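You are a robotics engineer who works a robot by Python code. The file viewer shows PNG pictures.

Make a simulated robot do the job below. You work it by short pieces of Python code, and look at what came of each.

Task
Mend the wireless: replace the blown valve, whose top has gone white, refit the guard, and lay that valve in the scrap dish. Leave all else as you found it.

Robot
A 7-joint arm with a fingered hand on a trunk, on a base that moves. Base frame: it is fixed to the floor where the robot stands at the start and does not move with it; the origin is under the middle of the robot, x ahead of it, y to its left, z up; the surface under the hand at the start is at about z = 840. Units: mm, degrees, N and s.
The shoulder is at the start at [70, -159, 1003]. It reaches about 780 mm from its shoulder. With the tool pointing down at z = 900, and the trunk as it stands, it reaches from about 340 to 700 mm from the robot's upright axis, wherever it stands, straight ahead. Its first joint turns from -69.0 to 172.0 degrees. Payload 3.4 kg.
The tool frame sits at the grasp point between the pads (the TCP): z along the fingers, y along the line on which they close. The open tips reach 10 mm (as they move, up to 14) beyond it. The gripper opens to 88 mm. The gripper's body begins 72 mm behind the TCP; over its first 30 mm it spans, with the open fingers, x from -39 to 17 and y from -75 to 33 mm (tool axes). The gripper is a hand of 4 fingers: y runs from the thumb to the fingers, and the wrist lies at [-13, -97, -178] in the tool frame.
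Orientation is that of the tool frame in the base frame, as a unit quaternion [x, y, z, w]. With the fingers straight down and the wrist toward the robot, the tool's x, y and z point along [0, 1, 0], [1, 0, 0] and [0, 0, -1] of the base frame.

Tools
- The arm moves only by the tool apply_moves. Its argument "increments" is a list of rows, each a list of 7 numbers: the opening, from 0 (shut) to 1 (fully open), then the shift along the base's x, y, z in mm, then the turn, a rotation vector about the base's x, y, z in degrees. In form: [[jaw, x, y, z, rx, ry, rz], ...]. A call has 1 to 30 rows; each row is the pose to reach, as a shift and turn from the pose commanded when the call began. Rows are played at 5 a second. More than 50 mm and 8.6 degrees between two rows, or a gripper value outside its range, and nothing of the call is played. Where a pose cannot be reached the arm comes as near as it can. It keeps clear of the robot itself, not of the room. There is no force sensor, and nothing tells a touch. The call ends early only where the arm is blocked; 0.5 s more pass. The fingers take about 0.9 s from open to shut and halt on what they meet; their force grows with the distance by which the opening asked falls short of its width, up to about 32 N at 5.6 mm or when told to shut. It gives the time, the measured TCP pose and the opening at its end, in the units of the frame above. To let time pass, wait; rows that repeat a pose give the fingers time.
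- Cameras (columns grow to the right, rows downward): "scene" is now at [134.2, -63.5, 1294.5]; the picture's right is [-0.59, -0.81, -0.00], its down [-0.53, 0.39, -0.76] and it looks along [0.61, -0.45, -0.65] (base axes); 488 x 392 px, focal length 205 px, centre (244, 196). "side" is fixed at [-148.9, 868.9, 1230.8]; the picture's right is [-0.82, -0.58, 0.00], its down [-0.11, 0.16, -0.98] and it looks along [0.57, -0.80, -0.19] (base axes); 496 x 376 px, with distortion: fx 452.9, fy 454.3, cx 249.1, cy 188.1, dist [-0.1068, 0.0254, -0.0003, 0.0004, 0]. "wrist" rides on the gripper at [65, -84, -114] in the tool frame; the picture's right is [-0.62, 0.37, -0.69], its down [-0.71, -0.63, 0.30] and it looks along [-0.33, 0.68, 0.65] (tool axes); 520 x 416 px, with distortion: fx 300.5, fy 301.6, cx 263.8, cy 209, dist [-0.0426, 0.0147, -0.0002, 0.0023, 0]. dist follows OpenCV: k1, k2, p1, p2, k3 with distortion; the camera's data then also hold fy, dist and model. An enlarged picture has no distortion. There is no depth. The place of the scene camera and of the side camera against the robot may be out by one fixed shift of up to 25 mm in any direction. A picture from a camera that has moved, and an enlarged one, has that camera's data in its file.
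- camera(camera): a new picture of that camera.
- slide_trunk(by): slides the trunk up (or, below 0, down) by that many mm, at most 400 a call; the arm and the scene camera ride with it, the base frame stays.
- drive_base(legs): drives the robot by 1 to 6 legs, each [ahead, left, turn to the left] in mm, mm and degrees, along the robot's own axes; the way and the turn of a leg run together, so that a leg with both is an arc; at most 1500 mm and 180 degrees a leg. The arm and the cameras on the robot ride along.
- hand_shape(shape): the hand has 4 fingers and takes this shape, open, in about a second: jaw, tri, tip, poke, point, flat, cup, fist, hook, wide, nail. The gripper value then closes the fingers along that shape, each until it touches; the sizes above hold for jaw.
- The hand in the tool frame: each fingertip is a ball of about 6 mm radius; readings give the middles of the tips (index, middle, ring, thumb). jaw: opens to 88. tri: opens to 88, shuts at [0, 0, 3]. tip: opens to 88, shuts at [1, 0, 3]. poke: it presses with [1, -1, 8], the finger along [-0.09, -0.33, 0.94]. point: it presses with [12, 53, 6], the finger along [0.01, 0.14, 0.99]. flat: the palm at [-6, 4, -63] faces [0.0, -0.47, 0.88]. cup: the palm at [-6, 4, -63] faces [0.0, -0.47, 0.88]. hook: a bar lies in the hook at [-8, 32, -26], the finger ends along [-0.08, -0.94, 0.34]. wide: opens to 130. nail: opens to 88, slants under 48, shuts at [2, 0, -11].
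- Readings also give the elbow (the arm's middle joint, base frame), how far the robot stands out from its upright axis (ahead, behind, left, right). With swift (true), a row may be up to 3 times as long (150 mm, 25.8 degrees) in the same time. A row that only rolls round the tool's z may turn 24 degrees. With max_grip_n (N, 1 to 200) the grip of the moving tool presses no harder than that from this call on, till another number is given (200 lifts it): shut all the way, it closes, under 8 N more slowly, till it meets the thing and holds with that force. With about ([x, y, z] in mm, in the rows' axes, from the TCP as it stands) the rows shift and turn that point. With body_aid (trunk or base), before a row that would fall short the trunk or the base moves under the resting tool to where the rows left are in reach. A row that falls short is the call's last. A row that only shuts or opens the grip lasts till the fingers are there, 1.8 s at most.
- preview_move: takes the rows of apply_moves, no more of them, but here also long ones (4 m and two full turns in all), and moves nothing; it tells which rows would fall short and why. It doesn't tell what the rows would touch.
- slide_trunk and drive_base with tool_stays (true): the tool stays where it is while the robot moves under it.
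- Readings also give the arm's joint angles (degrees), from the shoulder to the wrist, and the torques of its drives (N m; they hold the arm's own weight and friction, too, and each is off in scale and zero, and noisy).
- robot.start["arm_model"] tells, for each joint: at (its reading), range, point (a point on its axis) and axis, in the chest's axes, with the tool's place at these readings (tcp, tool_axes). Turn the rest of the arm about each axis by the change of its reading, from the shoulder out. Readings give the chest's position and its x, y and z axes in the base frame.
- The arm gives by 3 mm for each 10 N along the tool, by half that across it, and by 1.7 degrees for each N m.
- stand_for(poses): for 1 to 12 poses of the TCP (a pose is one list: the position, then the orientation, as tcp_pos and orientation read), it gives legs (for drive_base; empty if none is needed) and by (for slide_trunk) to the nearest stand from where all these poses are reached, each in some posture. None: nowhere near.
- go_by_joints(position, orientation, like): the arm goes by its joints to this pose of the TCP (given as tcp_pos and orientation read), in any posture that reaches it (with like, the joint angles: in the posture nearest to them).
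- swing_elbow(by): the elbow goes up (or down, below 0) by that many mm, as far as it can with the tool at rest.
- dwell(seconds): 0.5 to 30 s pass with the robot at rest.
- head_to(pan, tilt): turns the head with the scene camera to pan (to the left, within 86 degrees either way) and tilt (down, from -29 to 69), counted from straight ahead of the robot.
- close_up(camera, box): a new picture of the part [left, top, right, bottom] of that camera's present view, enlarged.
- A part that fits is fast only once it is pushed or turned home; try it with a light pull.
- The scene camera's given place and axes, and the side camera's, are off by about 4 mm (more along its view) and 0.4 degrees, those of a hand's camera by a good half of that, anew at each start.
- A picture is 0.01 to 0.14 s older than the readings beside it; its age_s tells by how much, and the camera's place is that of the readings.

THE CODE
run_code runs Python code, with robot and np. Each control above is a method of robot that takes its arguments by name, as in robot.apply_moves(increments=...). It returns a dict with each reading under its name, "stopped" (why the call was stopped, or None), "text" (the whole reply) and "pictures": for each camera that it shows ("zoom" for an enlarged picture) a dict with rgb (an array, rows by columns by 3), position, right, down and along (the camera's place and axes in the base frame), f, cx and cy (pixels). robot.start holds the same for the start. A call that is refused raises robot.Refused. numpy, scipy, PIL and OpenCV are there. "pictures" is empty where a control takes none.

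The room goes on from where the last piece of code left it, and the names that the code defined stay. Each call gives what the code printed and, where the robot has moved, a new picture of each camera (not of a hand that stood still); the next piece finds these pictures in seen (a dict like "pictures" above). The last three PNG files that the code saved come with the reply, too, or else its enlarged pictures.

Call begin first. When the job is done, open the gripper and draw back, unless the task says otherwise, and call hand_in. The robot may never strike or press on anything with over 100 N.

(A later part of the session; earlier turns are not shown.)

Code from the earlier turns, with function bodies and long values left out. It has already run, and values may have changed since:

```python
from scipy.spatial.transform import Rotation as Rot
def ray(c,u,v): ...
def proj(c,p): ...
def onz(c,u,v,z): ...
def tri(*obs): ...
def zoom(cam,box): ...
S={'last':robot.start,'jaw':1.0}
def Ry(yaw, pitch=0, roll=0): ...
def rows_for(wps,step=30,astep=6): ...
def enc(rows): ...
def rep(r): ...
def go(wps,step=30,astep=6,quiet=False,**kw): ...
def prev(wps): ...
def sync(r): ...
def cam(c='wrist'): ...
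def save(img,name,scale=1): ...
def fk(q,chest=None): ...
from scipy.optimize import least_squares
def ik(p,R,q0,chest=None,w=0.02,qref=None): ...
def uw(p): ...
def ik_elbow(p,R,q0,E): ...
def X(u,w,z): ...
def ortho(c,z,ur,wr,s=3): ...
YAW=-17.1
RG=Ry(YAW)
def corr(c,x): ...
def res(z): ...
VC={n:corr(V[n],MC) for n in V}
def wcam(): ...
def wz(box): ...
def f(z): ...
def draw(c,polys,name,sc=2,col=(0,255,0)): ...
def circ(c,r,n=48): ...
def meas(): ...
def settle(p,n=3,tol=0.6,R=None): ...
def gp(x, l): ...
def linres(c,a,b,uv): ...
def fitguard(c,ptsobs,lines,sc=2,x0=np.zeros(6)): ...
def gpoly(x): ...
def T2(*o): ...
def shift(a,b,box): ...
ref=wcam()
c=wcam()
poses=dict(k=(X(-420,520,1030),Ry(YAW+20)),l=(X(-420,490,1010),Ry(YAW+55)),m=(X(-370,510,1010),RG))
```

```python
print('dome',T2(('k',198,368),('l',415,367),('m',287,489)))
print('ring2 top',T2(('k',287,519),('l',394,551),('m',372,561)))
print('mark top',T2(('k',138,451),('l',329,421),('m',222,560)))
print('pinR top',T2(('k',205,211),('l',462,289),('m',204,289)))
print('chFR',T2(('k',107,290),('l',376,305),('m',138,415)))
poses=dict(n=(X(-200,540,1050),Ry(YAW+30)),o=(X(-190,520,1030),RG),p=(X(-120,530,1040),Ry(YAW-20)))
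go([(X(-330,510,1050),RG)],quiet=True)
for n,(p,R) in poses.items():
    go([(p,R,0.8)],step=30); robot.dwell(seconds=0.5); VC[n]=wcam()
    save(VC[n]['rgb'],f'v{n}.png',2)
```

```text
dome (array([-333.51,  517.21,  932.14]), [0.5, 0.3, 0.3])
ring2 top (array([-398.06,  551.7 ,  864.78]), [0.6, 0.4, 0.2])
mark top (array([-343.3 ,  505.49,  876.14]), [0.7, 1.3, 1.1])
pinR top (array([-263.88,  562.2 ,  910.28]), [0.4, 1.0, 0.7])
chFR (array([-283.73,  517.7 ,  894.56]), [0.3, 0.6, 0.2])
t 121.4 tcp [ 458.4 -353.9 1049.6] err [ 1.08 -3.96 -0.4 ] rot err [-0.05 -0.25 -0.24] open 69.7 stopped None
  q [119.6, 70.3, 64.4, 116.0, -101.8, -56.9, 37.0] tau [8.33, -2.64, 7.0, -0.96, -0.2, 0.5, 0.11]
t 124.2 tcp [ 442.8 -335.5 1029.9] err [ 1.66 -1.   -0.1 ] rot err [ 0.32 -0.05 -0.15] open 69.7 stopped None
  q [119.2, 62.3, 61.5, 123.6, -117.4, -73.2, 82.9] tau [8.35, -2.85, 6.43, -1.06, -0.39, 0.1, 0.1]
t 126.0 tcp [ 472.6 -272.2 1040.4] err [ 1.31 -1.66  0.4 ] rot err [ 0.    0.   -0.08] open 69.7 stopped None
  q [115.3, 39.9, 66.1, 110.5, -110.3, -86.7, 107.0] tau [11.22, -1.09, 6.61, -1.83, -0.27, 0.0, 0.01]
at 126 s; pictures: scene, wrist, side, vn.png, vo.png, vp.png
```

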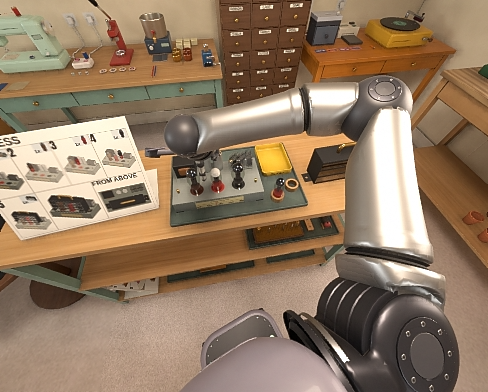

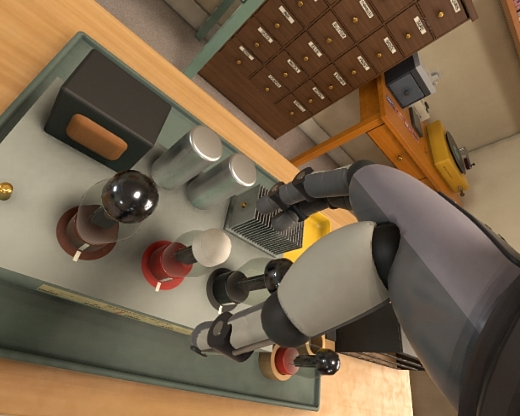

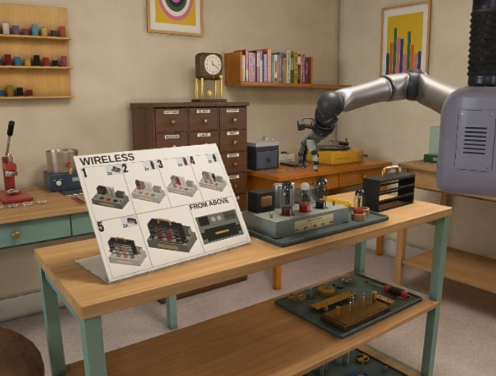

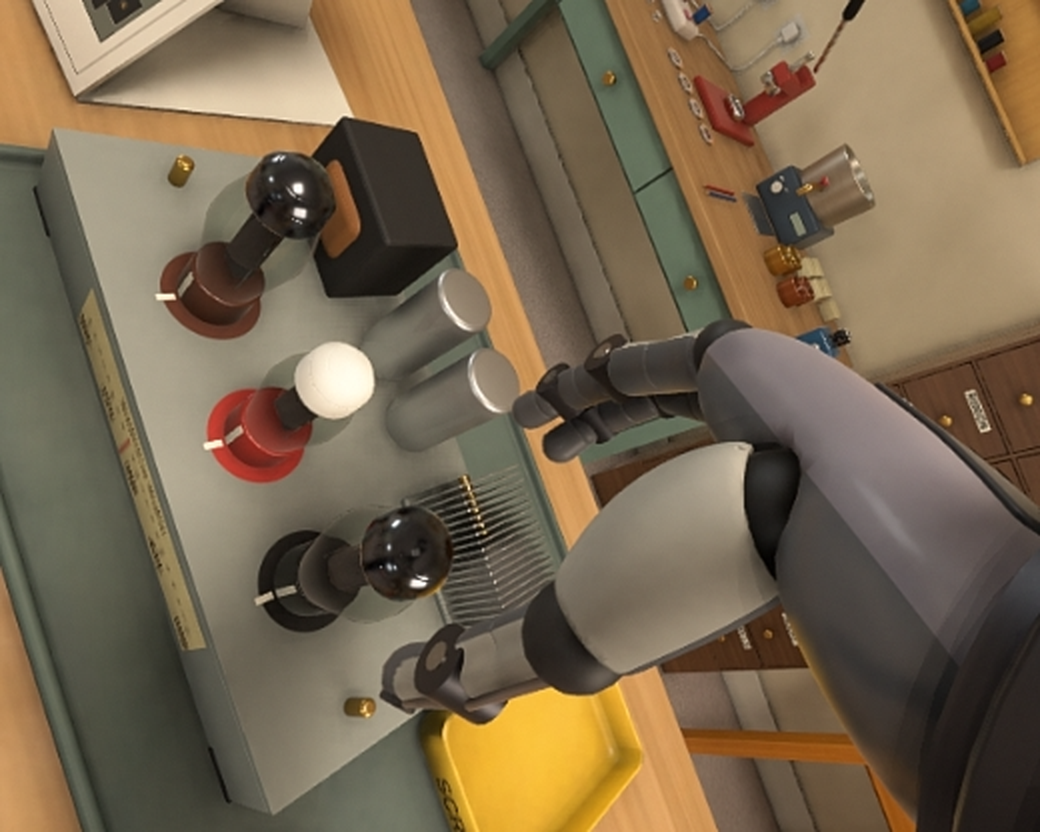

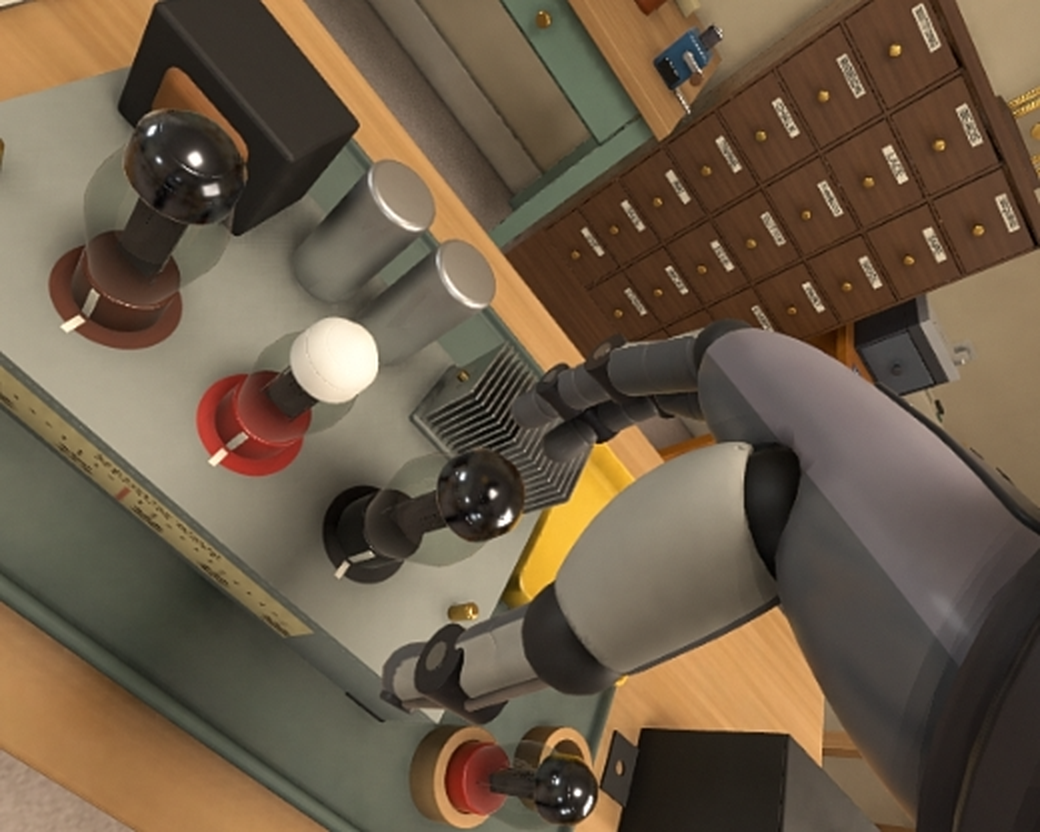

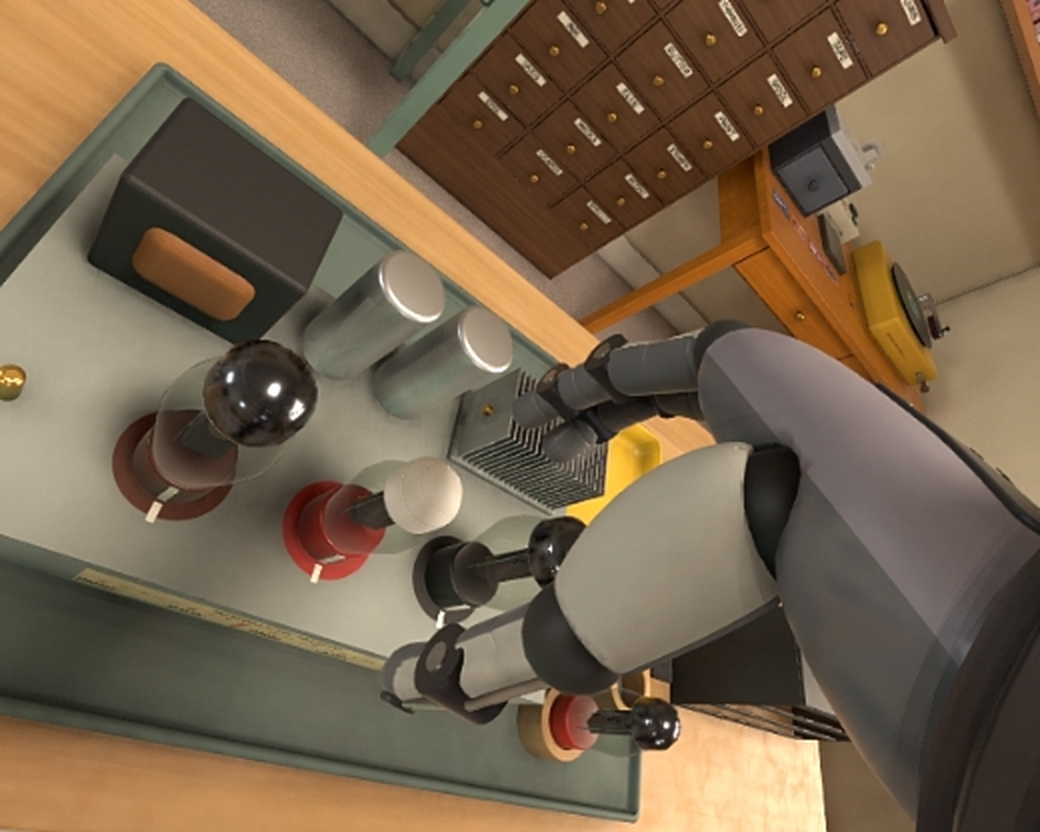

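```python
print('white dome',T2(('n',335,380),('o',335,360),('p',423,495),('l',532,48)))
print('brown dome',T2(('n',290,194),('o',186,166),('p',260,393)))
print('black dome',T2(('n',406,552),('o',480,495),('l',546,131)))
print('socket',T2(('n',256,435),('o',250,424),('p',326,530)))
print('socket mark',T2(('n',213,444),('o',217,457),('p',316,573),('l',424,112)))
print('pinL top',T2(('n',185,162),('p',13,378)))
print('pinR top',T2(('k',205,211),('l',462,289),('m',204,289),('n',368,708),('o',472,610)))
zA=zoom('side',[283,178,323,218]); zB=zoom('side',[340,185,380,225]); print(zA['f'],zB['f'],zA['rgb'].shape)
for p in (X(-134.5,563,940),X(-333.5,517,910)): print((p-zA['position'])@zA['along'])
```

```text
white dome (array([-134.6 ,  563.16,  971.85]), [1.0, 0.3, 0.9, 0.4])
brown dome (array([-64.37, 564.07, 982.93]), [1.1, 0.2, 0.9])
black dome (array([-204.17,  562.02,  978.55]), [0.3, 0.5, 0.3])
socket (array([-134.24,  563.98,  894.47]), [0.7, 0.4, 0.6])
socket mark (array([-134.64,  542.9 ,  897.17]), [0.6, 0.5, 1.2, 0.3])
pinL top (array([ -6.16, 563.85, 913.25]), [0.8, 0.8])
pinR top (array([-264.45,  561.98,  911.29]), [0.3, 1.4, 0.3, 0.9, 1.0])
4250.5 4214.8 (375, 496, 3)
1354.5747165416844
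1443.8042562061278
at 126 s; pictures: 197_zoom.png, 198_zoom.png
```

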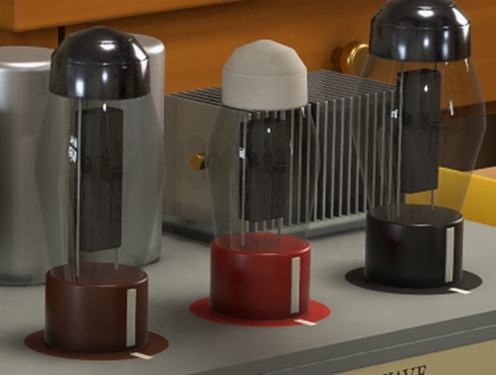

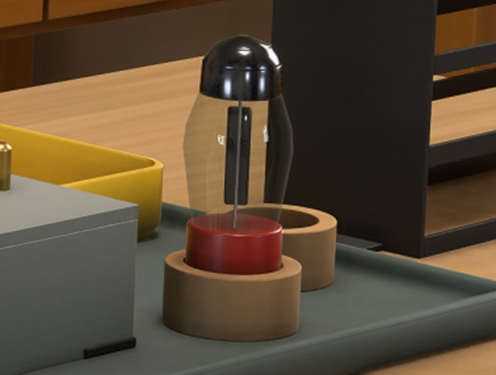

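```python
SK=X(-134.4,563.4,894.7)
go([(SK+[0,0,135],RG,0.66)],step=25)
go([(SK+[0,0,48],RG)],step=10)
settle(SK+[0,0,47.5])
robot.dwell(seconds=0.5)
zA=zoom('side',[273,160,343,220]); z2=wz([110,150,350,390])
```

```text
t 127.7 tcp [ 499.1 -293.2 1030. ] err [0.13 0.92 0.3 ] rot err [-0.07  0.09  0.11] open 57.3 stopped None
  q [114.3, 47.5, 64.8, 108.7, -114.2, -71.0, 83.2] tau [10.9, -0.97, 6.58, -1.69, -0.39, 0.23, 0.04]
t 129.9 tcp [ 500.  -294.3  942.7] err [ 1.03 -0.18  0.  ] rot err [-0.16  0.02  0.11] open 57.2 stopped None
  q [104.6, 45.7, 59.9, 107.4, -126.0, -64.2, 91.7] tau [10.67, -0.93, 6.42, -0.89, -0.34, 0.21, 0.12]
settled [-134.2   562.95  942.2 ] target [-134.4  563.4  942.2] cmd [-134.56  561.9   942.06]
at 131 s; pictures: scene, wrist, side, 204_zoom.png, 205_zoom.png
```

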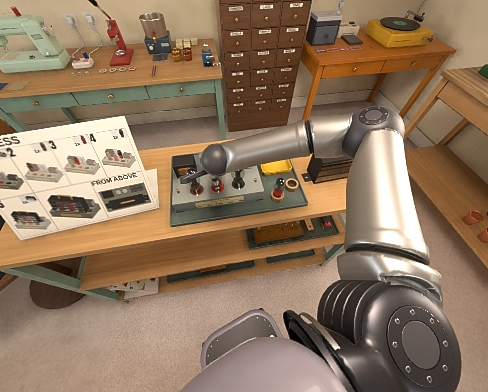

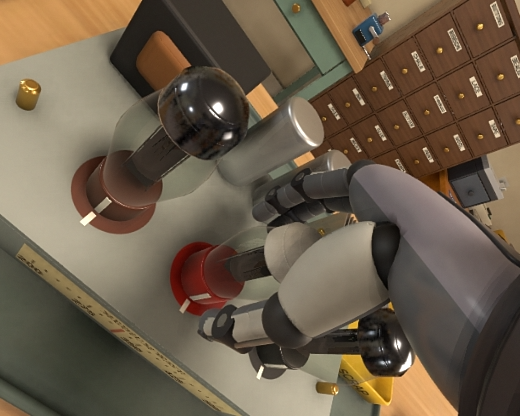

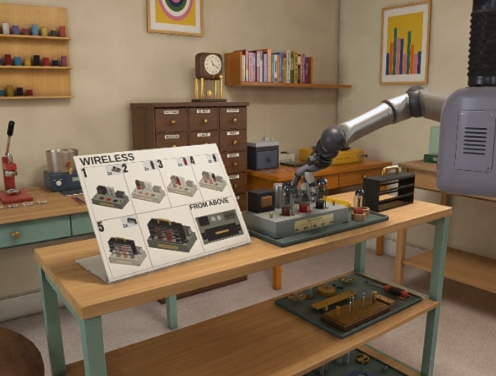

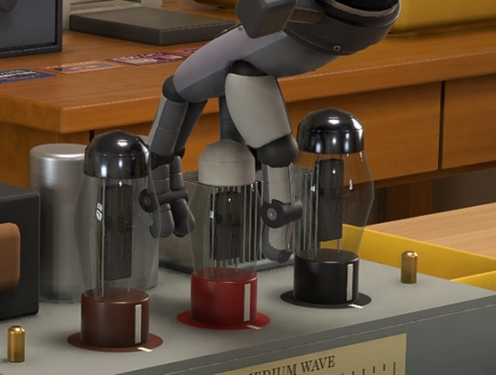

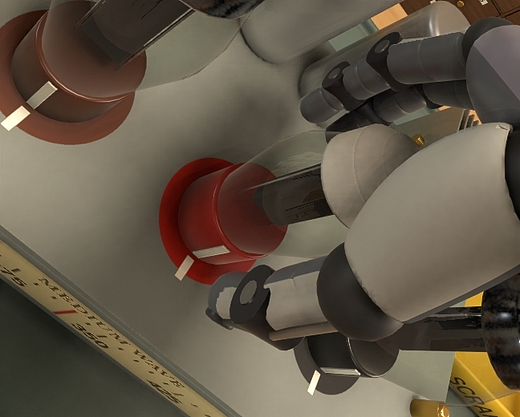

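```python
VS0=dict(z=z2,p=meas()[0])
r=go([(None,None,0.47),(None,)],max_grip_n=14); print(r['fingertips'])
r=go([(None,None,0.0),(None,),(None,)],max_grip_n=14); print(r['fingertips'])
robot.dwell(seconds=0.5)
VS1=dict(z=wz([140,200,320,344]),c=wcam(),p=meas()[0],R=meas()[1],cmd=S['p'].copy())
zA=zoom('side',[283,173,328,218])
```

```text
t 132.6 tcp [ 498.5 -293.9  942.3] err [ 1.01 -0.07  0.24] rot err [-0.16  0.02 -0.05] open 40.9 stopped None
  q [104.7, 45.9, 59.9, 107.8, -126.1, -64.3, 91.9] tau [11.25, -0.82, 6.61, -1.03, -0.3, 0.05, 0.06]
[[6.6, 25.1, 2.2], [-8.2, 26.0, 2.6], [-20.7, -6.1, -46.0], [-0.6, -27.8, 2.6]]
t 134.2 tcp [ 498.5 -293.8  941.9] err [ 1.01  0.03 -0.16] rot err [-0.16  0.02  0.11] open 28.0 stopped None
  q [104.7, 45.9, 59.8, 107.8, -126.2, -64.3, 91.9] tau [11.69, -0.32, 6.86, -1.3, -0.35, 0.0, 0.08]
[[7.2, 19.0, 3.6], [-6.9, 19.9, 3.0], [-20.7, -6.4, -51.0], [-0.3, -20.8, 2.3]]
at 135 s; pictures: scene, wrist, side, 210_zoom.png, 212_zoom.png
```

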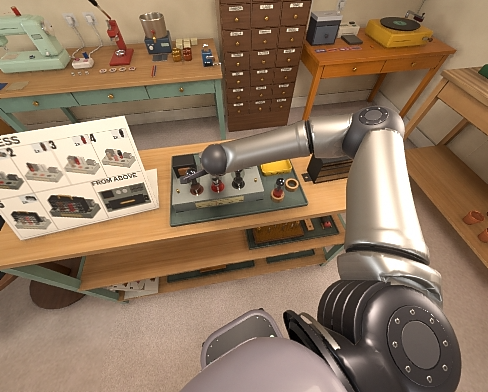

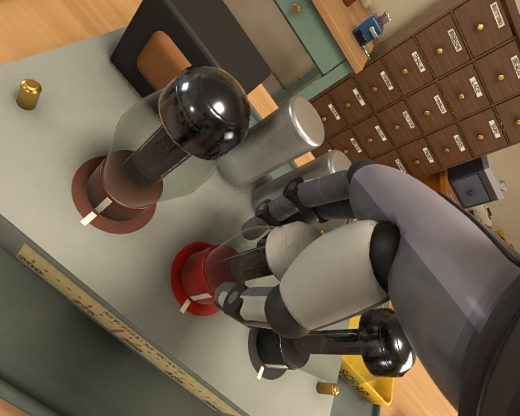

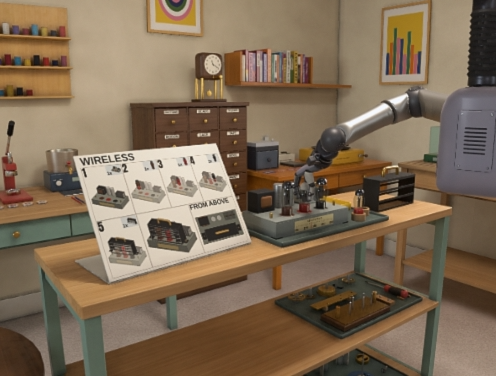

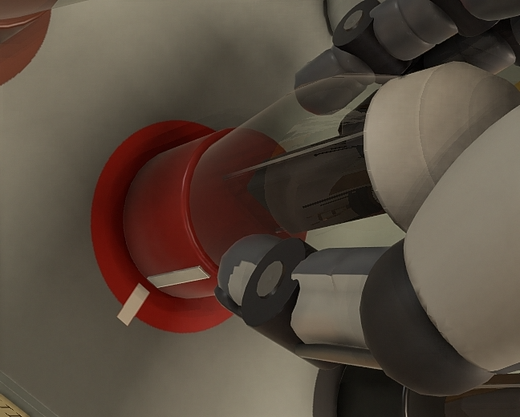

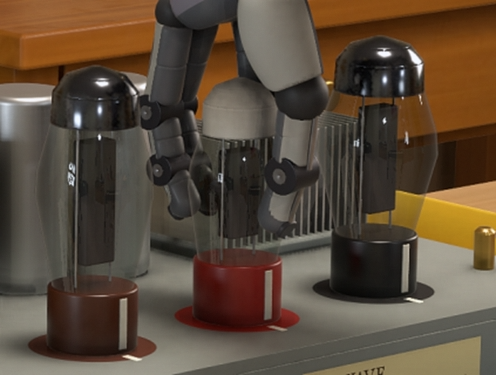

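```python
p0=S['p'].copy()
for dz in (3,6,10,16):
    r=go([(p0+[0,0,dz],)],step=1.5); print('   ',r['fingertips'])
robot.dwell(seconds=0.5)
z2=wz([140,200,320,344]); zA=zoom('side',[283,173,328,218])
```

```text
t 135.7 tcp [ 498.7 -294.3  942.5] err [ 1.21 -0.47 -2.56] rot err [-0.07  0.09  0.11] open 27.0 stopped None
  q [104.9, 46.0, 59.8, 107.9, -125.9, -64.3, 91.7] tau [13.47, -0.12, 8.28, -1.75, -0.75, 0.04, 0.09]
    [[7.2, 19.0, 3.6], [-8.4, 21.0, 2.6], [-21.2, -4.5, -55.1], [0.6, -20.2, 2.8]]
t 136.6 tcp [ 497.6 -295.2  943.9] err [ 0.11 -1.37 -4.16] rot err [-0.04  0.25  0.11] open 26.3 stopped None
  q [105.1, 46.1, 59.8, 108.1, -125.8, -64.5, 91.7] tau [16.06, -0.26, 9.83, -1.52, -1.2, 0.14, 0.12]
    [[7.2, 19.0, 3.6], [-7.4, 19.9, 2.8], [-21.2, -4.5, -55.1], [1.5, -20.2, 2.9]]
t 137.8 tcp [ 498.7 -294.1  951.6] err [ 1.21 -0.27 -0.46] rot err [-0.16  0.02 -0.05] open 27.8 stopped None
  q [106.0, 46.2, 60.2, 108.2, -124.8, -65.0, 91.1] tau [11.0, -0.59, 6.64, -1.2, -0.32, 0.08, 0.06]
    [[7.2, 19.0, 3.6], [-7.3, 21.2, 3.0], [-20.8, -2.9, -56.0], [1.0, -21.0, 2.4]]
t 138.9 tcp [ 498.9 -294.5  957.2] err [ 1.41 -0.67 -0.86] rot err [-0.16  0.02 -0.05] open 27.7 stopped None
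  q [106.7, 46.3, 60.4, 108.4, -124.0, -65.3, 90.6] tau [11.74, -0.46, 6.81, -0.91, -0.24, 0.02, 0.02]
    [[7.2, 19.0, 3.6], [-7.3, 21.2, 3.0], [-20.8, -2.9, -56.0], [1.0, -21.0, 2.4]]
at 139 s; pictures: scene, wrist, side, 219_zoom.png, 220_zoom.png
```

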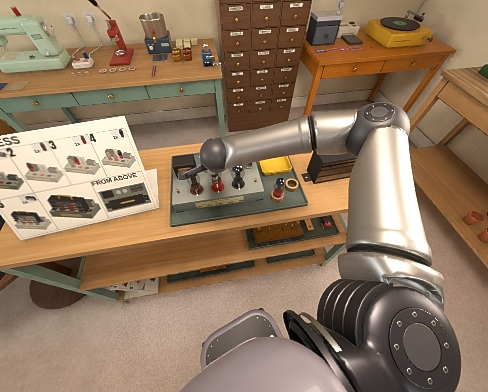

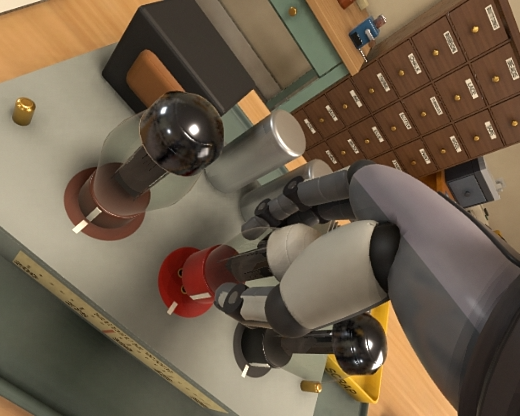

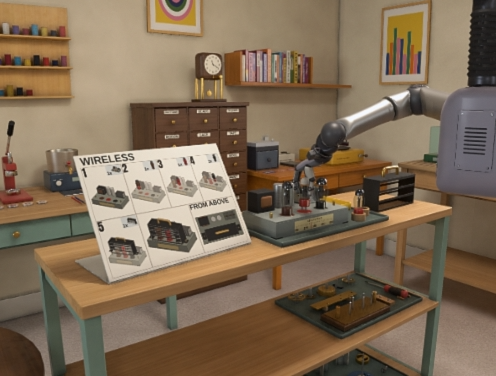

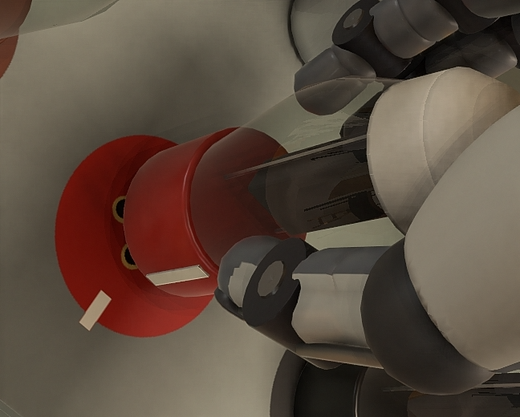

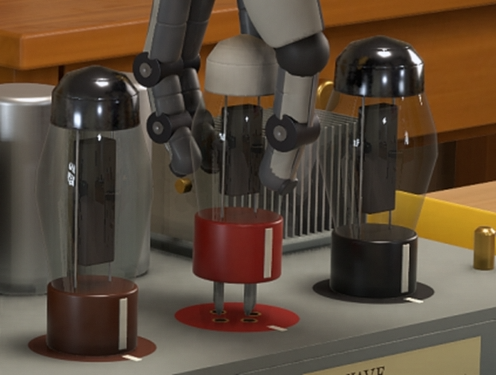

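```python
VS2=dict(z=z2,p=meas()[0])
go([(p0+[0,0,45],)],step=8); robot.dwell(seconds=0.5)
SOCK=wz([120,220,240,316])
go([(p0+[0,0,145],)],step=15)
R2=X(-398.06,551.7,864.8)
go([(R2+[0,0,222],)],step=20)
go([(R2+[0,0,85],)],step=15)
settle(R2+[0,0,85]); robot.dwell(seconds=0.5)
z2=wz([110,200,290,344]); zA=zoom('side',[335,165,395,225])
```

```text
t 141.0 tcp [ 498.  -295.1  987.1] err [ 0.51 -1.27  0.04] rot err [-0.07  0.09  0.11] open 27.0 stopped None
  q [110.0, 47.4, 62.4, 109.3, -119.9, -67.8, 87.3] tau [10.9, -0.7, 7.01, -1.28, -0.26, 0.04, 0.03]
t 143.3 tcp [ 498.4 -294.9 1087.2] err [ 0.91 -1.07  0.14] rot err [-0.07  0.09 -0.05] open 27.1 stopped None
  q [119.8, 47.7, 68.3, 106.9, -107.1, -75.5, 77.7] tau [11.36, -2.13, 6.95, -2.11, -0.3, 0.11, 0.02]
t 146.6 tcp [ 412.7 -542.3 1087.4] err [2.43 0.39 0.6 ] rot err [-0.07  0.09  0.11] open 26.9 stopped None
  q [130.3, 92.5, 65.8, 111.1, -107.4, -75.4, 36.1] tau [6.3, -5.61, 7.36, -0.75, -0.2, 0.38, 0.03]
t 149.2 tcp [ 410.4 -543.7  949.9] err [ 0.13 -1.01  0.1 ] rot err [-0.07  0.09  0.01] open 26.8 stopped None
  q [119.6, 95.1, 51.3, 112.4, -121.6, -53.9, 45.4] tau [5.42, -4.43, 7.25, 0.18, -0.22, 0.41, 0.08]
settled [-398.83  550.61  949.4 ] target [-398.06  551.7   949.8 ] cmd [-397.21  551.35  950.2 ]
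at 151 s; pictures: scene, wrist, side, 224_zoom.png, 232_zoom.png, 233_zoom.png
```

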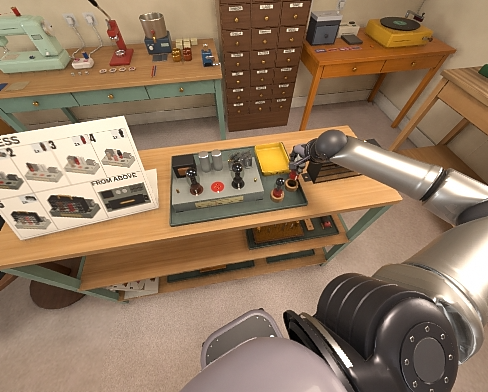

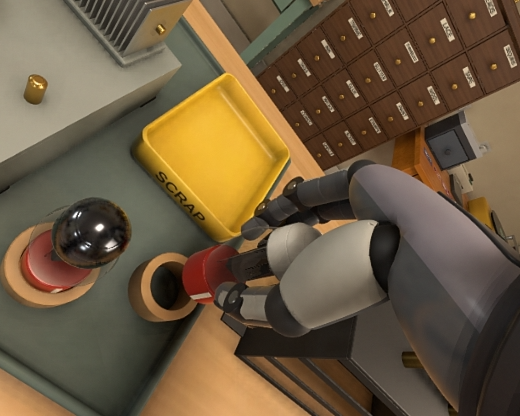

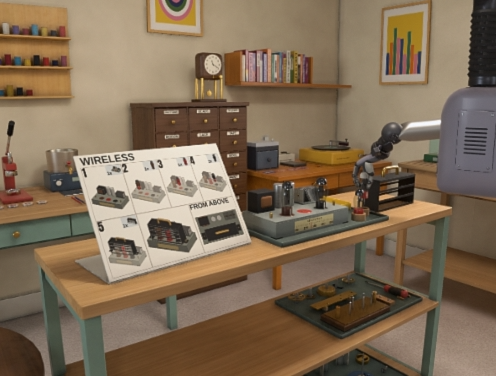

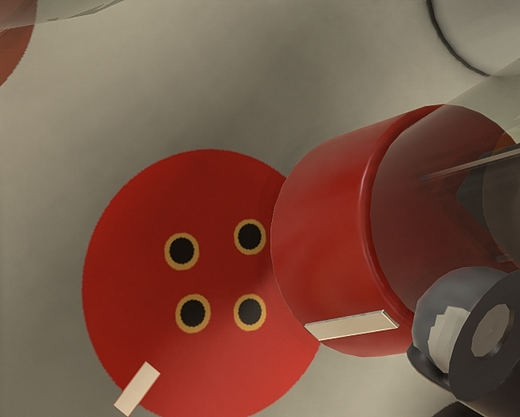

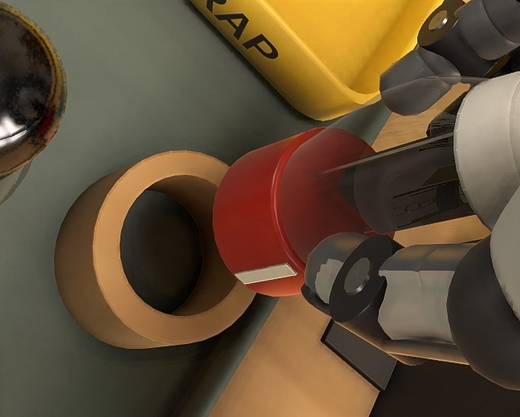

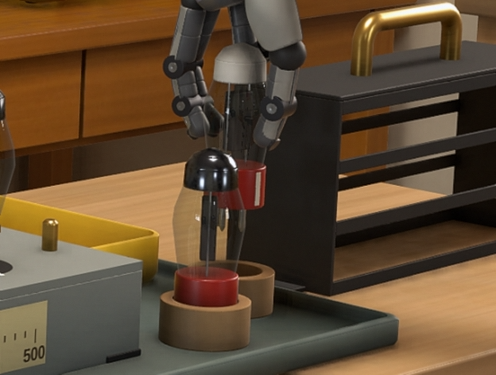

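```python
for h in [(181,250),(250,236),(193,313),(250,312)]: print('hole',uw(onz(SOCK,*h,895.2)))
print('mark',uw(onz(SOCK,152,368,896)),uw(onz(SOCK,123,410,896)))
vb=VS1['R'].inv().apply(SK-VS1['p']); print('valve base in tool',vb)
r=robot.dwell(seconds=0.5); S['last']=r
p,R=meas(); b=p+R.apply(vb); print(uw(b))
z2=wz([110,200,290,344])
draw(z2,[circ(R2,17.3),circ(R2,23.5),circ(b,16),circ(b+[0,0,20.5],16)],'a.png')
draw(VS1['z'],[circ(SK,16),circ(SK+[0,0,20.5],16),circ(SK,22.5),circ(SK+[0,0,67],13.5)],'b.png')
```

```text
hole [-126.68  564.19  895.2 ]
hole [-134.96  573.99  895.2 ]
hole [-134.84  557.65  895.2 ]
hole [-142.95  564.02  895.2 ]
mark [-134.47  546.66  896.  ] [-134.69  539.19  896.  ]
valve base in tool [-0.04  0.53 47.2 ]
[-399.    551.16  902.3 ]
at 152 s; pictures: scene, wrist, side, a.png, b.png
```

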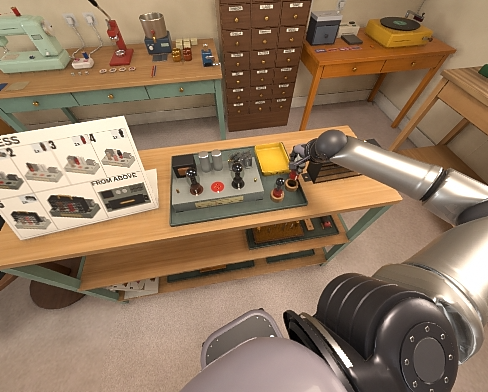

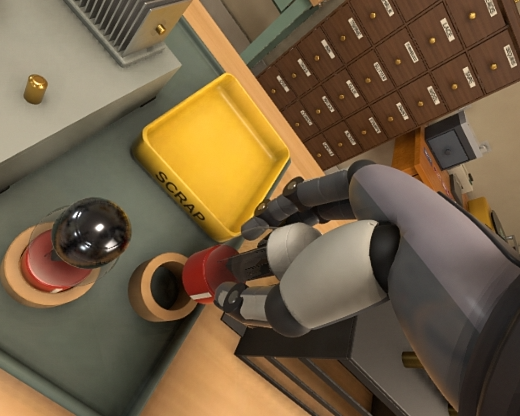

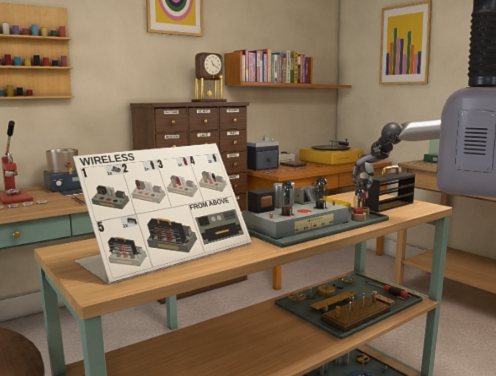

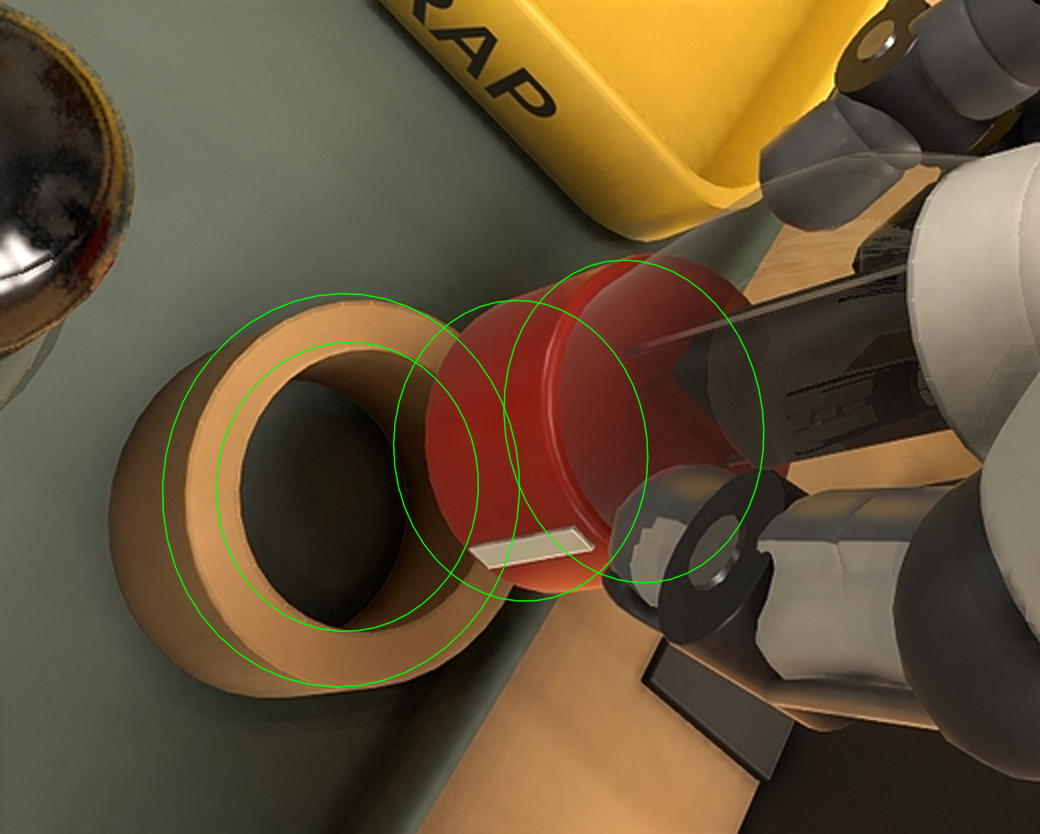

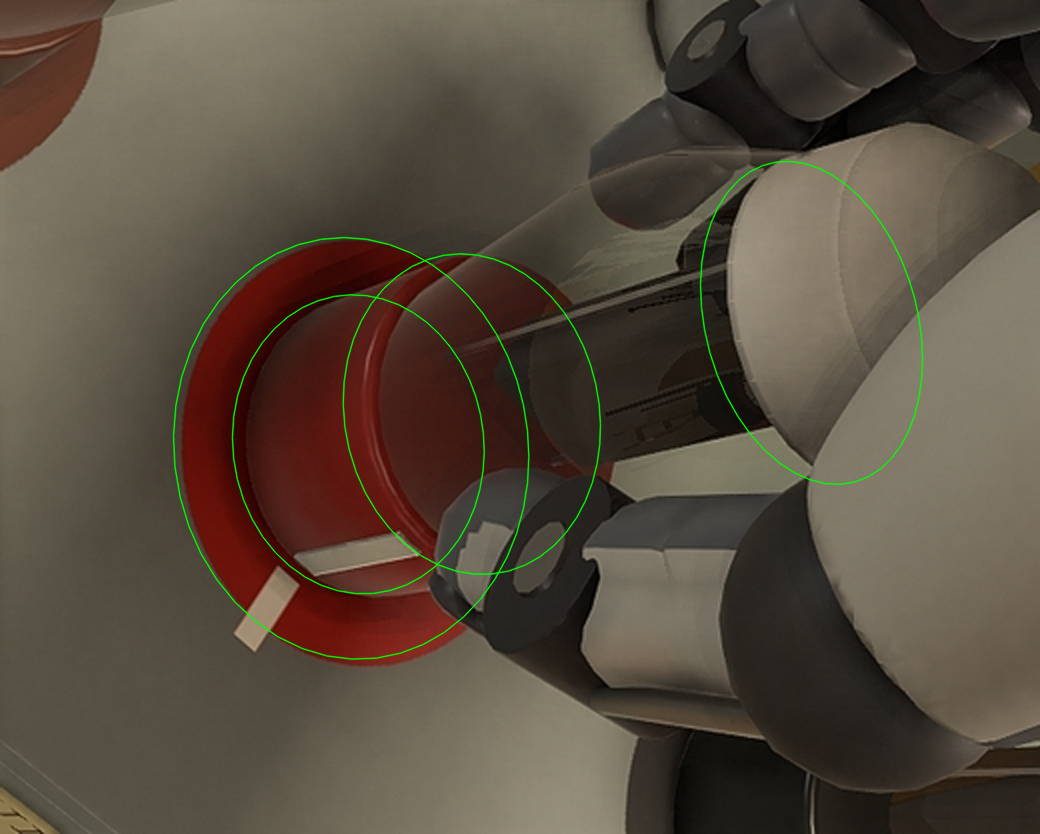

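```python
def fitc(c,pts,z,sc=2,r=None):
    Q=np.array([uw(onz(c,u/sc,v/sc,z))[:2] for u,v in pts])
    f=lambda x: np.linalg.norm(Q-x[:2],axis=1)-(x[2] if r is None else r)
    s=least_squares(f,np.r_[Q.mean(0),17] if r is None else Q.mean(0)+[-3,3]); return s.x,s.fun
def camtool(c,p,R): return R.inv().apply(c['position']-p), np.degrees((R.inv()*Rot.from_matrix(np.array([c['right'],c['down'],c['along']]).T)).as_rotvec())
print(camtool(z2,p,R),camtool(VS1['z'],VS1['p'],VS1['R']),camtool(VS1['c'],VS1['p'],VS1['R']))
print({k:z2[k] for k in ('f','cx','cy')},{k:VS1['z'][k] for k in ('f','cx','cy')})
print('ring in',fitc(z2,[(240,490),(290,372),(345,350),(410,368),(345,631),(430,605),(260,575)],864.8))
print('ring out',fitc(z2,[(187,490),(350,302),(350,688),(230,358),(230,625),(480,618)],864.8))
print('disc',fitc(VS1['z'],[(182,440),(350,240),(360,665),(230,300),(230,600),(465,630)],895.2))
print('base seated',fitc(VS1['z'],[(246,440),(280,338),(285,548),(340,295),(380,595)],895.2))
print('base now',fitc(z2,[(426,430),(460,335),(468,545),(520,293),(560,592)],902.8))
```

```text
(array([  66.79,  -83.69, -113.47]), array([-45.27,  43.33, 128.4 ])) (array([  67.33,  -85.69, -113.78]), array([-45.2 ,  43.45, 128.42])) (array([  67.33,  -85.69, -113.78]), array([-45.2 ,  43.45, 128.42]))
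{'f': 851.5, 'cx': 445.4, 'cy': 26.9} {'f': 855.8, 'cx': 359.0, 'cy': 26.7}
ring in (array([-399.63,  552.31,   16.66]), array([-0.59,  0.51,  0.43, -0.61,  0.25,  0.05, -0.04]))
ring out (array([-399.6 ,  552.54,   22.93]), array([-0.49, -0.04,  0.51,  0.41, -0.09, -0.3 ]))
disc (array([-135.27,  563.32,   22.7 ]), array([-0.21,  0.07, -0.15, -0.02,  0.31, -0.  ]))
base seated (array([-135.62,  564.41,   16.29]), array([ 0.06, -0.14,  0.03,  0.08, -0.03]))
base now (array([-401.34,  554.42,   16.32]), array([ 0.15, -0.09, -0.12,  0.01,  0.05]))
at 152 s; pictures: none, as the robot has not moved
```

```python
go([(S['p']+X(1.3,-0.8,0),),(S['p']+X(1.3,-0.8,-34),)],step=6); robot.dwell(seconds=0.5)
z2=wz([150,220,270,316]); save(z2['rgb'],'a.png',2)
zA=zoom('side',[345,195,385,225]); save(zA['rgb'],'b.png'); zB=zoom('scene',[272,160,317,196]); save(zB['rgb'],'c.png')
```

```text
t 153.6 tcp [ 410.8 -540.3  916.7] err [ 1.   -0.01  0.5 ] rot err [-0.16  0.02  0.11] open 26.9 stopped None
  q [116.8, 92.9, 47.2, 111.1, -126.0, -48.1, 50.6] tau [5.31, -4.52, 6.92, -0.19, -0.19, 0.46, 0.1]
at 154 s; pictures: scene, wrist, side, a.png, b.png, c.png
```

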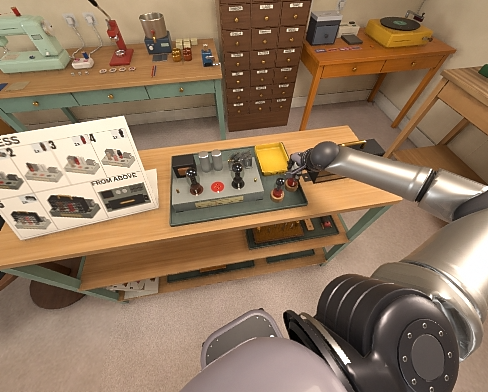

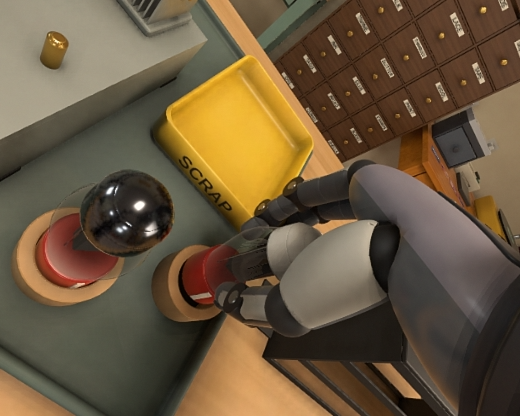

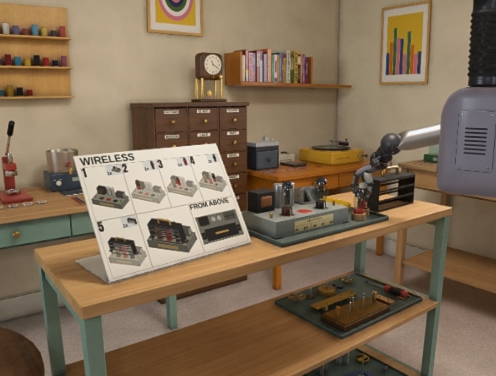

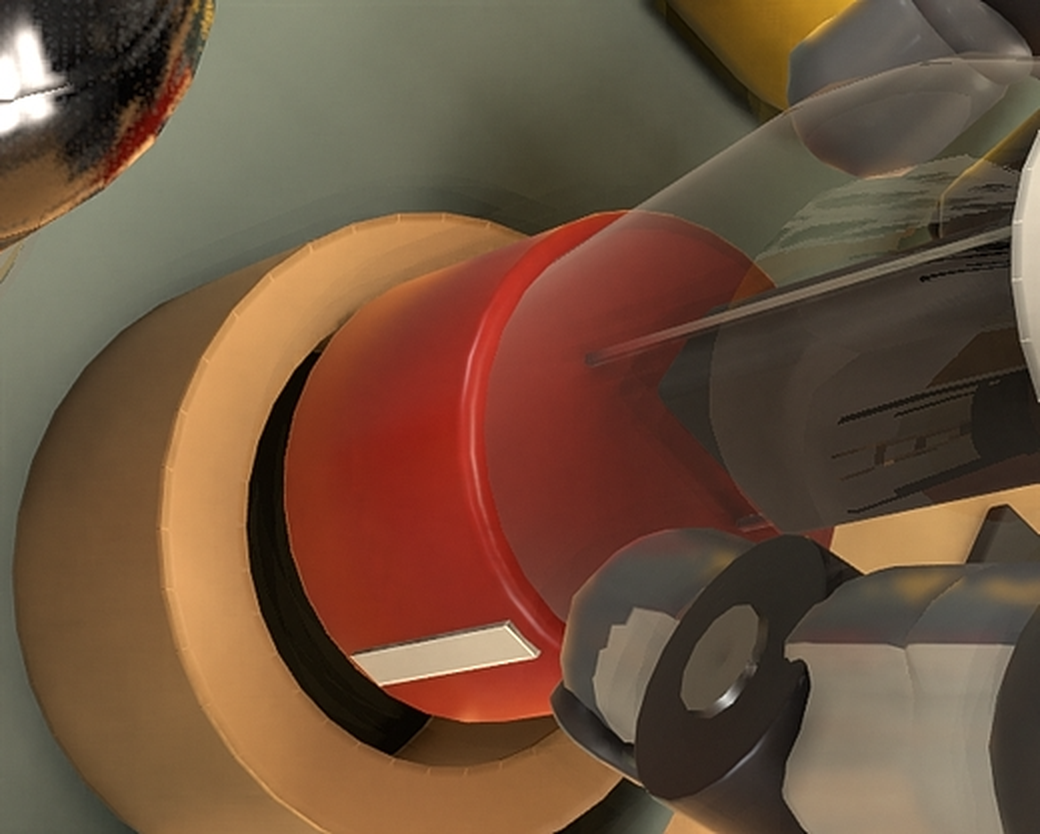

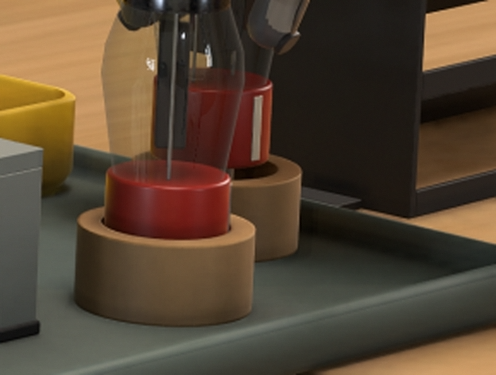

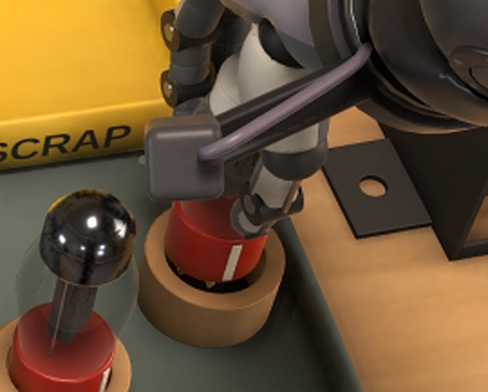

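```python
a=fitc(z2,[(247,520),(270,390),(320,340),(280,660),(390,758),(450,768),(540,742)],864.8);print(a)
a2=fitc(z2,[(161,500),(200,370),(300,250),(420,212),(520,233),(190,690),(300,822),(610,785)],864.8);print(a2)
for z in (868,869,870,871): print(z,fitc(z2,[(285,490),(300,395),(340,328),(310,590),(350,657),(420,712),(480,721)],z))
```

```text
(array([-399.42,  554.18,   17.43]), array([-0.27,  0.45, -0.23,  0.01,  0.08,  0.01, -0.03]))
(array([-399.41,  553.8 ,   23.53]), array([-0.09, -0.39, -0.03,  0.15,  0.15,  0.26,  0.21, -0.25]))
868 (array([-398.68,  556.18,   16.64]), array([ 0.08,  0.07, -0.05, -0.17, -0.03,  0.2 , -0.1 ]))
869 (array([-398.25,  555.63,   16.53]), array([ 0.08,  0.07, -0.05, -0.17, -0.03,  0.2 , -0.1 ]))
870 (array([-397.81,  555.09,   16.43]), array([ 0.08,  0.07, -0.05, -0.17, -0.03,  0.2 , -0.1 ]))
871 (array([-397.38,  554.54,   16.33]), array([ 0.08,  0.07, -0.05, -0.17, -0.03,  0.2 , -0.1 ]))
at 154 s; pictures: none, as the robot has not moved
```

```python
go([(S['p']+X(-1.5,-1.1,0),),(None,)]); 
for dz in (3,3,3):
    go([(S['p']+X(0,0,-dz),)],step=1.5)
robot.dwell(seconds=0.5)
z2=wz([150,220,270,316]); zB=zoom('scene',[272,160,317,196])
```

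```text
t 154.6 tcp [ 408.8 -542.3  916.4] err [ 0.49 -0.9   0.2 ] rot err [0.   0.   0.01] open 26.9 stopped None
  q [116.9, 93.5, 47.3, 111.3, -126.1, -48.3, 50.1] tau [6.14, -3.75, 7.36, 0.37, -0.21, 0.32, 0.02]
t 155.4 tcp [ 409.3 -541.5  913.5] err [ 0.99 -0.1   0.3 ] rot err [0.   0.   0.01] open 26.9 stopped None
  q [116.6, 93.4, 46.9, 111.3, -126.5, -47.8, 50.7] tau [5.52, -4.4, 7.05, -0.03, -0.17, 0.37, 0.06]
t 156.4 tcp [ 407.6 -540.5  911.4] err [-0.71  0.9   1.2 ] rot err [-0.16  0.02  0.11] open 27.1 stopped None
  q [116.4, 93.3, 46.5, 111.2, -127.1, -47.3, 51.2] tau [5.37, -3.89, 6.78, 0.22, -0.13, 0.24, 0.09]
t 157.3 tcp [ 408.9 -541.8  908.3] err [ 0.59 -0.4   1.1 ] rot err [-0.16  0.02  0.11] open 27.1 stopped None
  q [116.1, 92.8, 46.1, 110.8, -127.4, -46.7, 51.8] tau [5.78, -3.48, 7.22, 0.34, -0.24, 0.29, 0.11]
at 158 s; pictures: scene, wrist, side, 249_zoom.png, 250_zoom.png
```

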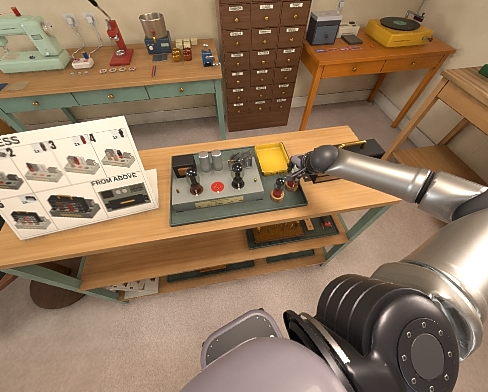

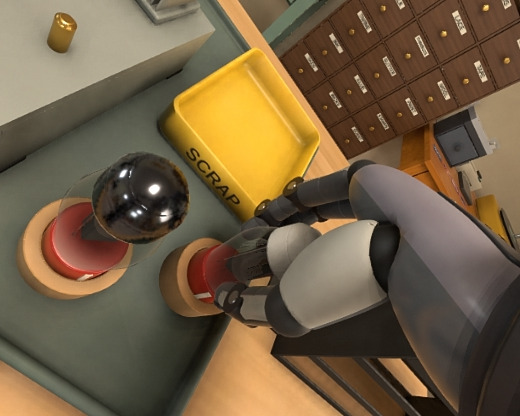

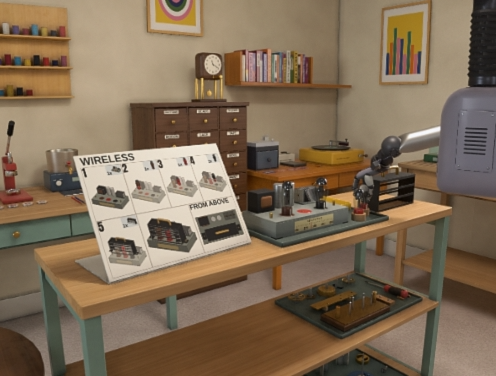

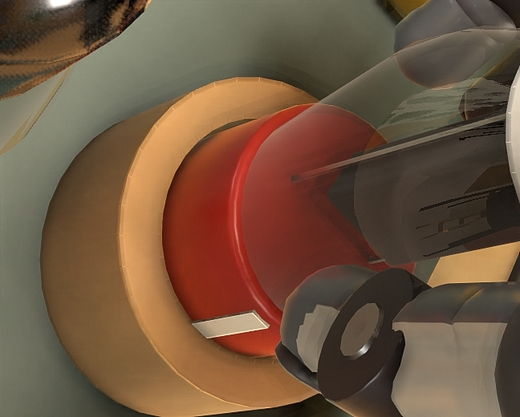

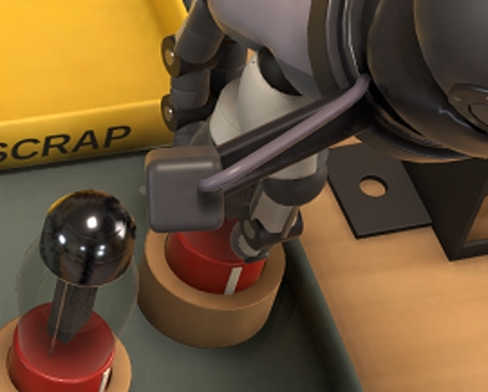

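```python
for dz in (2,2,1.5,1.5):
    r=go([(S['p']+X(0,0,-dz),),(None,)],step=1.5)
    if r['joint torques'][2]<6.1: break
print(uw(S['p']))
```

```text
t 158.7 tcp [ 408.8 -540.9  905.2] err [0.49 0.5  0.  ] rot err [-0.07  0.09  0.11] open 26.8 stopped None
  q [116.0, 92.6, 45.9, 110.8, -127.6, -46.5, 52.1] tau [5.29, -3.89, 6.82, 0.33, -0.23, 0.46, 0.1]
t 159.9 tcp [ 407.8 -540.7  904. ] err [-0.51  0.7   0.8 ] rot err [0.   0.   0.11] open 27.5 stopped None
  q [115.9, 92.6, 45.8, 110.7, -127.7, -46.3, 52.2] tau [5.2, -3.2, 6.21, 0.11, -0.09, 0.15, 0.04]
t 160.7 tcp [ 407.6 -541.6  904.2] err [-0.71 -0.2   2.5 ] rot err [-0.09 -0.07  0.11] open 27.6 stopped None
  q [115.8, 92.5, 45.7, 110.4, -127.8, -45.9, 52.3] tau [3.75, -3.35, 5.02, -0.51, -0.05, -0.03, 0.03]
[-397.41  549.45  901.7 ]
at 161 s; pictures: scene, wrist, side
```

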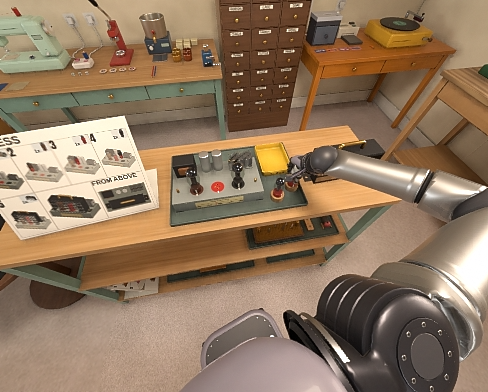

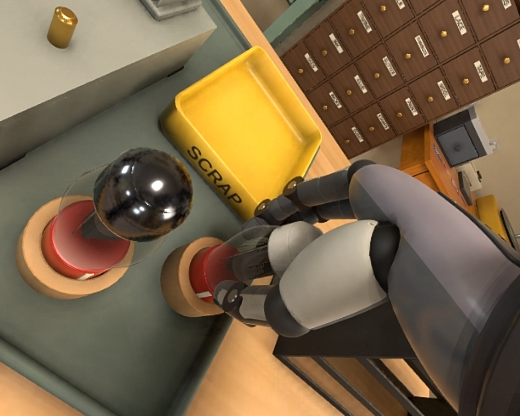

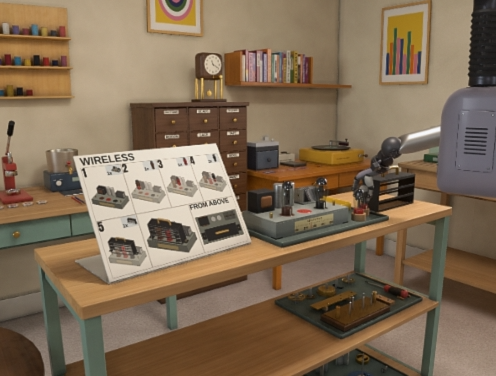

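```python
go([(S['p']+X(0,0,1.8),)],quiet=True)
PARK=S['p'].copy()
go([(None,None,0.42),(None,),(None,None,0.64),(None,)])
go([(S['p']+X(0,0,85),)],step=12)
SP=X(-334,517.4,856.5); RS=Ry(YAW+40)
go([(SP+[0,0,135],RS)],step=20); robot.dwell(seconds=0.5)
zs1=wz([90,220,250,348]); save(zs1['rgb'],'a.png',2)
zA=zoom('side',[340,180,390,225]); save(zA['rgb'],'b.png')
```

```text
t 163.1 tcp [ 408.1 -541.   903.7] err [-0.21  0.4   0.2 ] rot err [0.   0.   0.01] open 55.6 stopped None
  q [115.8, 92.5, 45.6, 110.5, -127.8, -46.0, 52.4] tau [5.52, -3.91, 6.91, 0.07, -0.14, 0.35, 0.06]
t 165.2 tcp [ 409.6 -542.1  987.9] err [ 1.29 -0.7  -0.6 ] rot err [-0.23  0.12  0.01] open 55.6 stopped None
  q [123.3, 96.1, 55.4, 113.9, -117.5, -60.8, 41.9] tau [5.84, -4.66, 7.22, -0.33, -0.06, 0.33, 0.02]
t 167.0 tcp [ 396.3 -470.1  991.9] err [-0.02  1.27  0.4 ] rot err [ 0.16 -0.38 -0.06] open 55.6 stopped None
  q [124.1, 96.5, 55.1, 115.1, -91.3, -53.4, -4.1] tau [5.68, -4.67, 6.87, -0.26, 0.18, 0.57, 0.04]
at 167 s; pictures: scene, wrist, side, a.png, b.png
```

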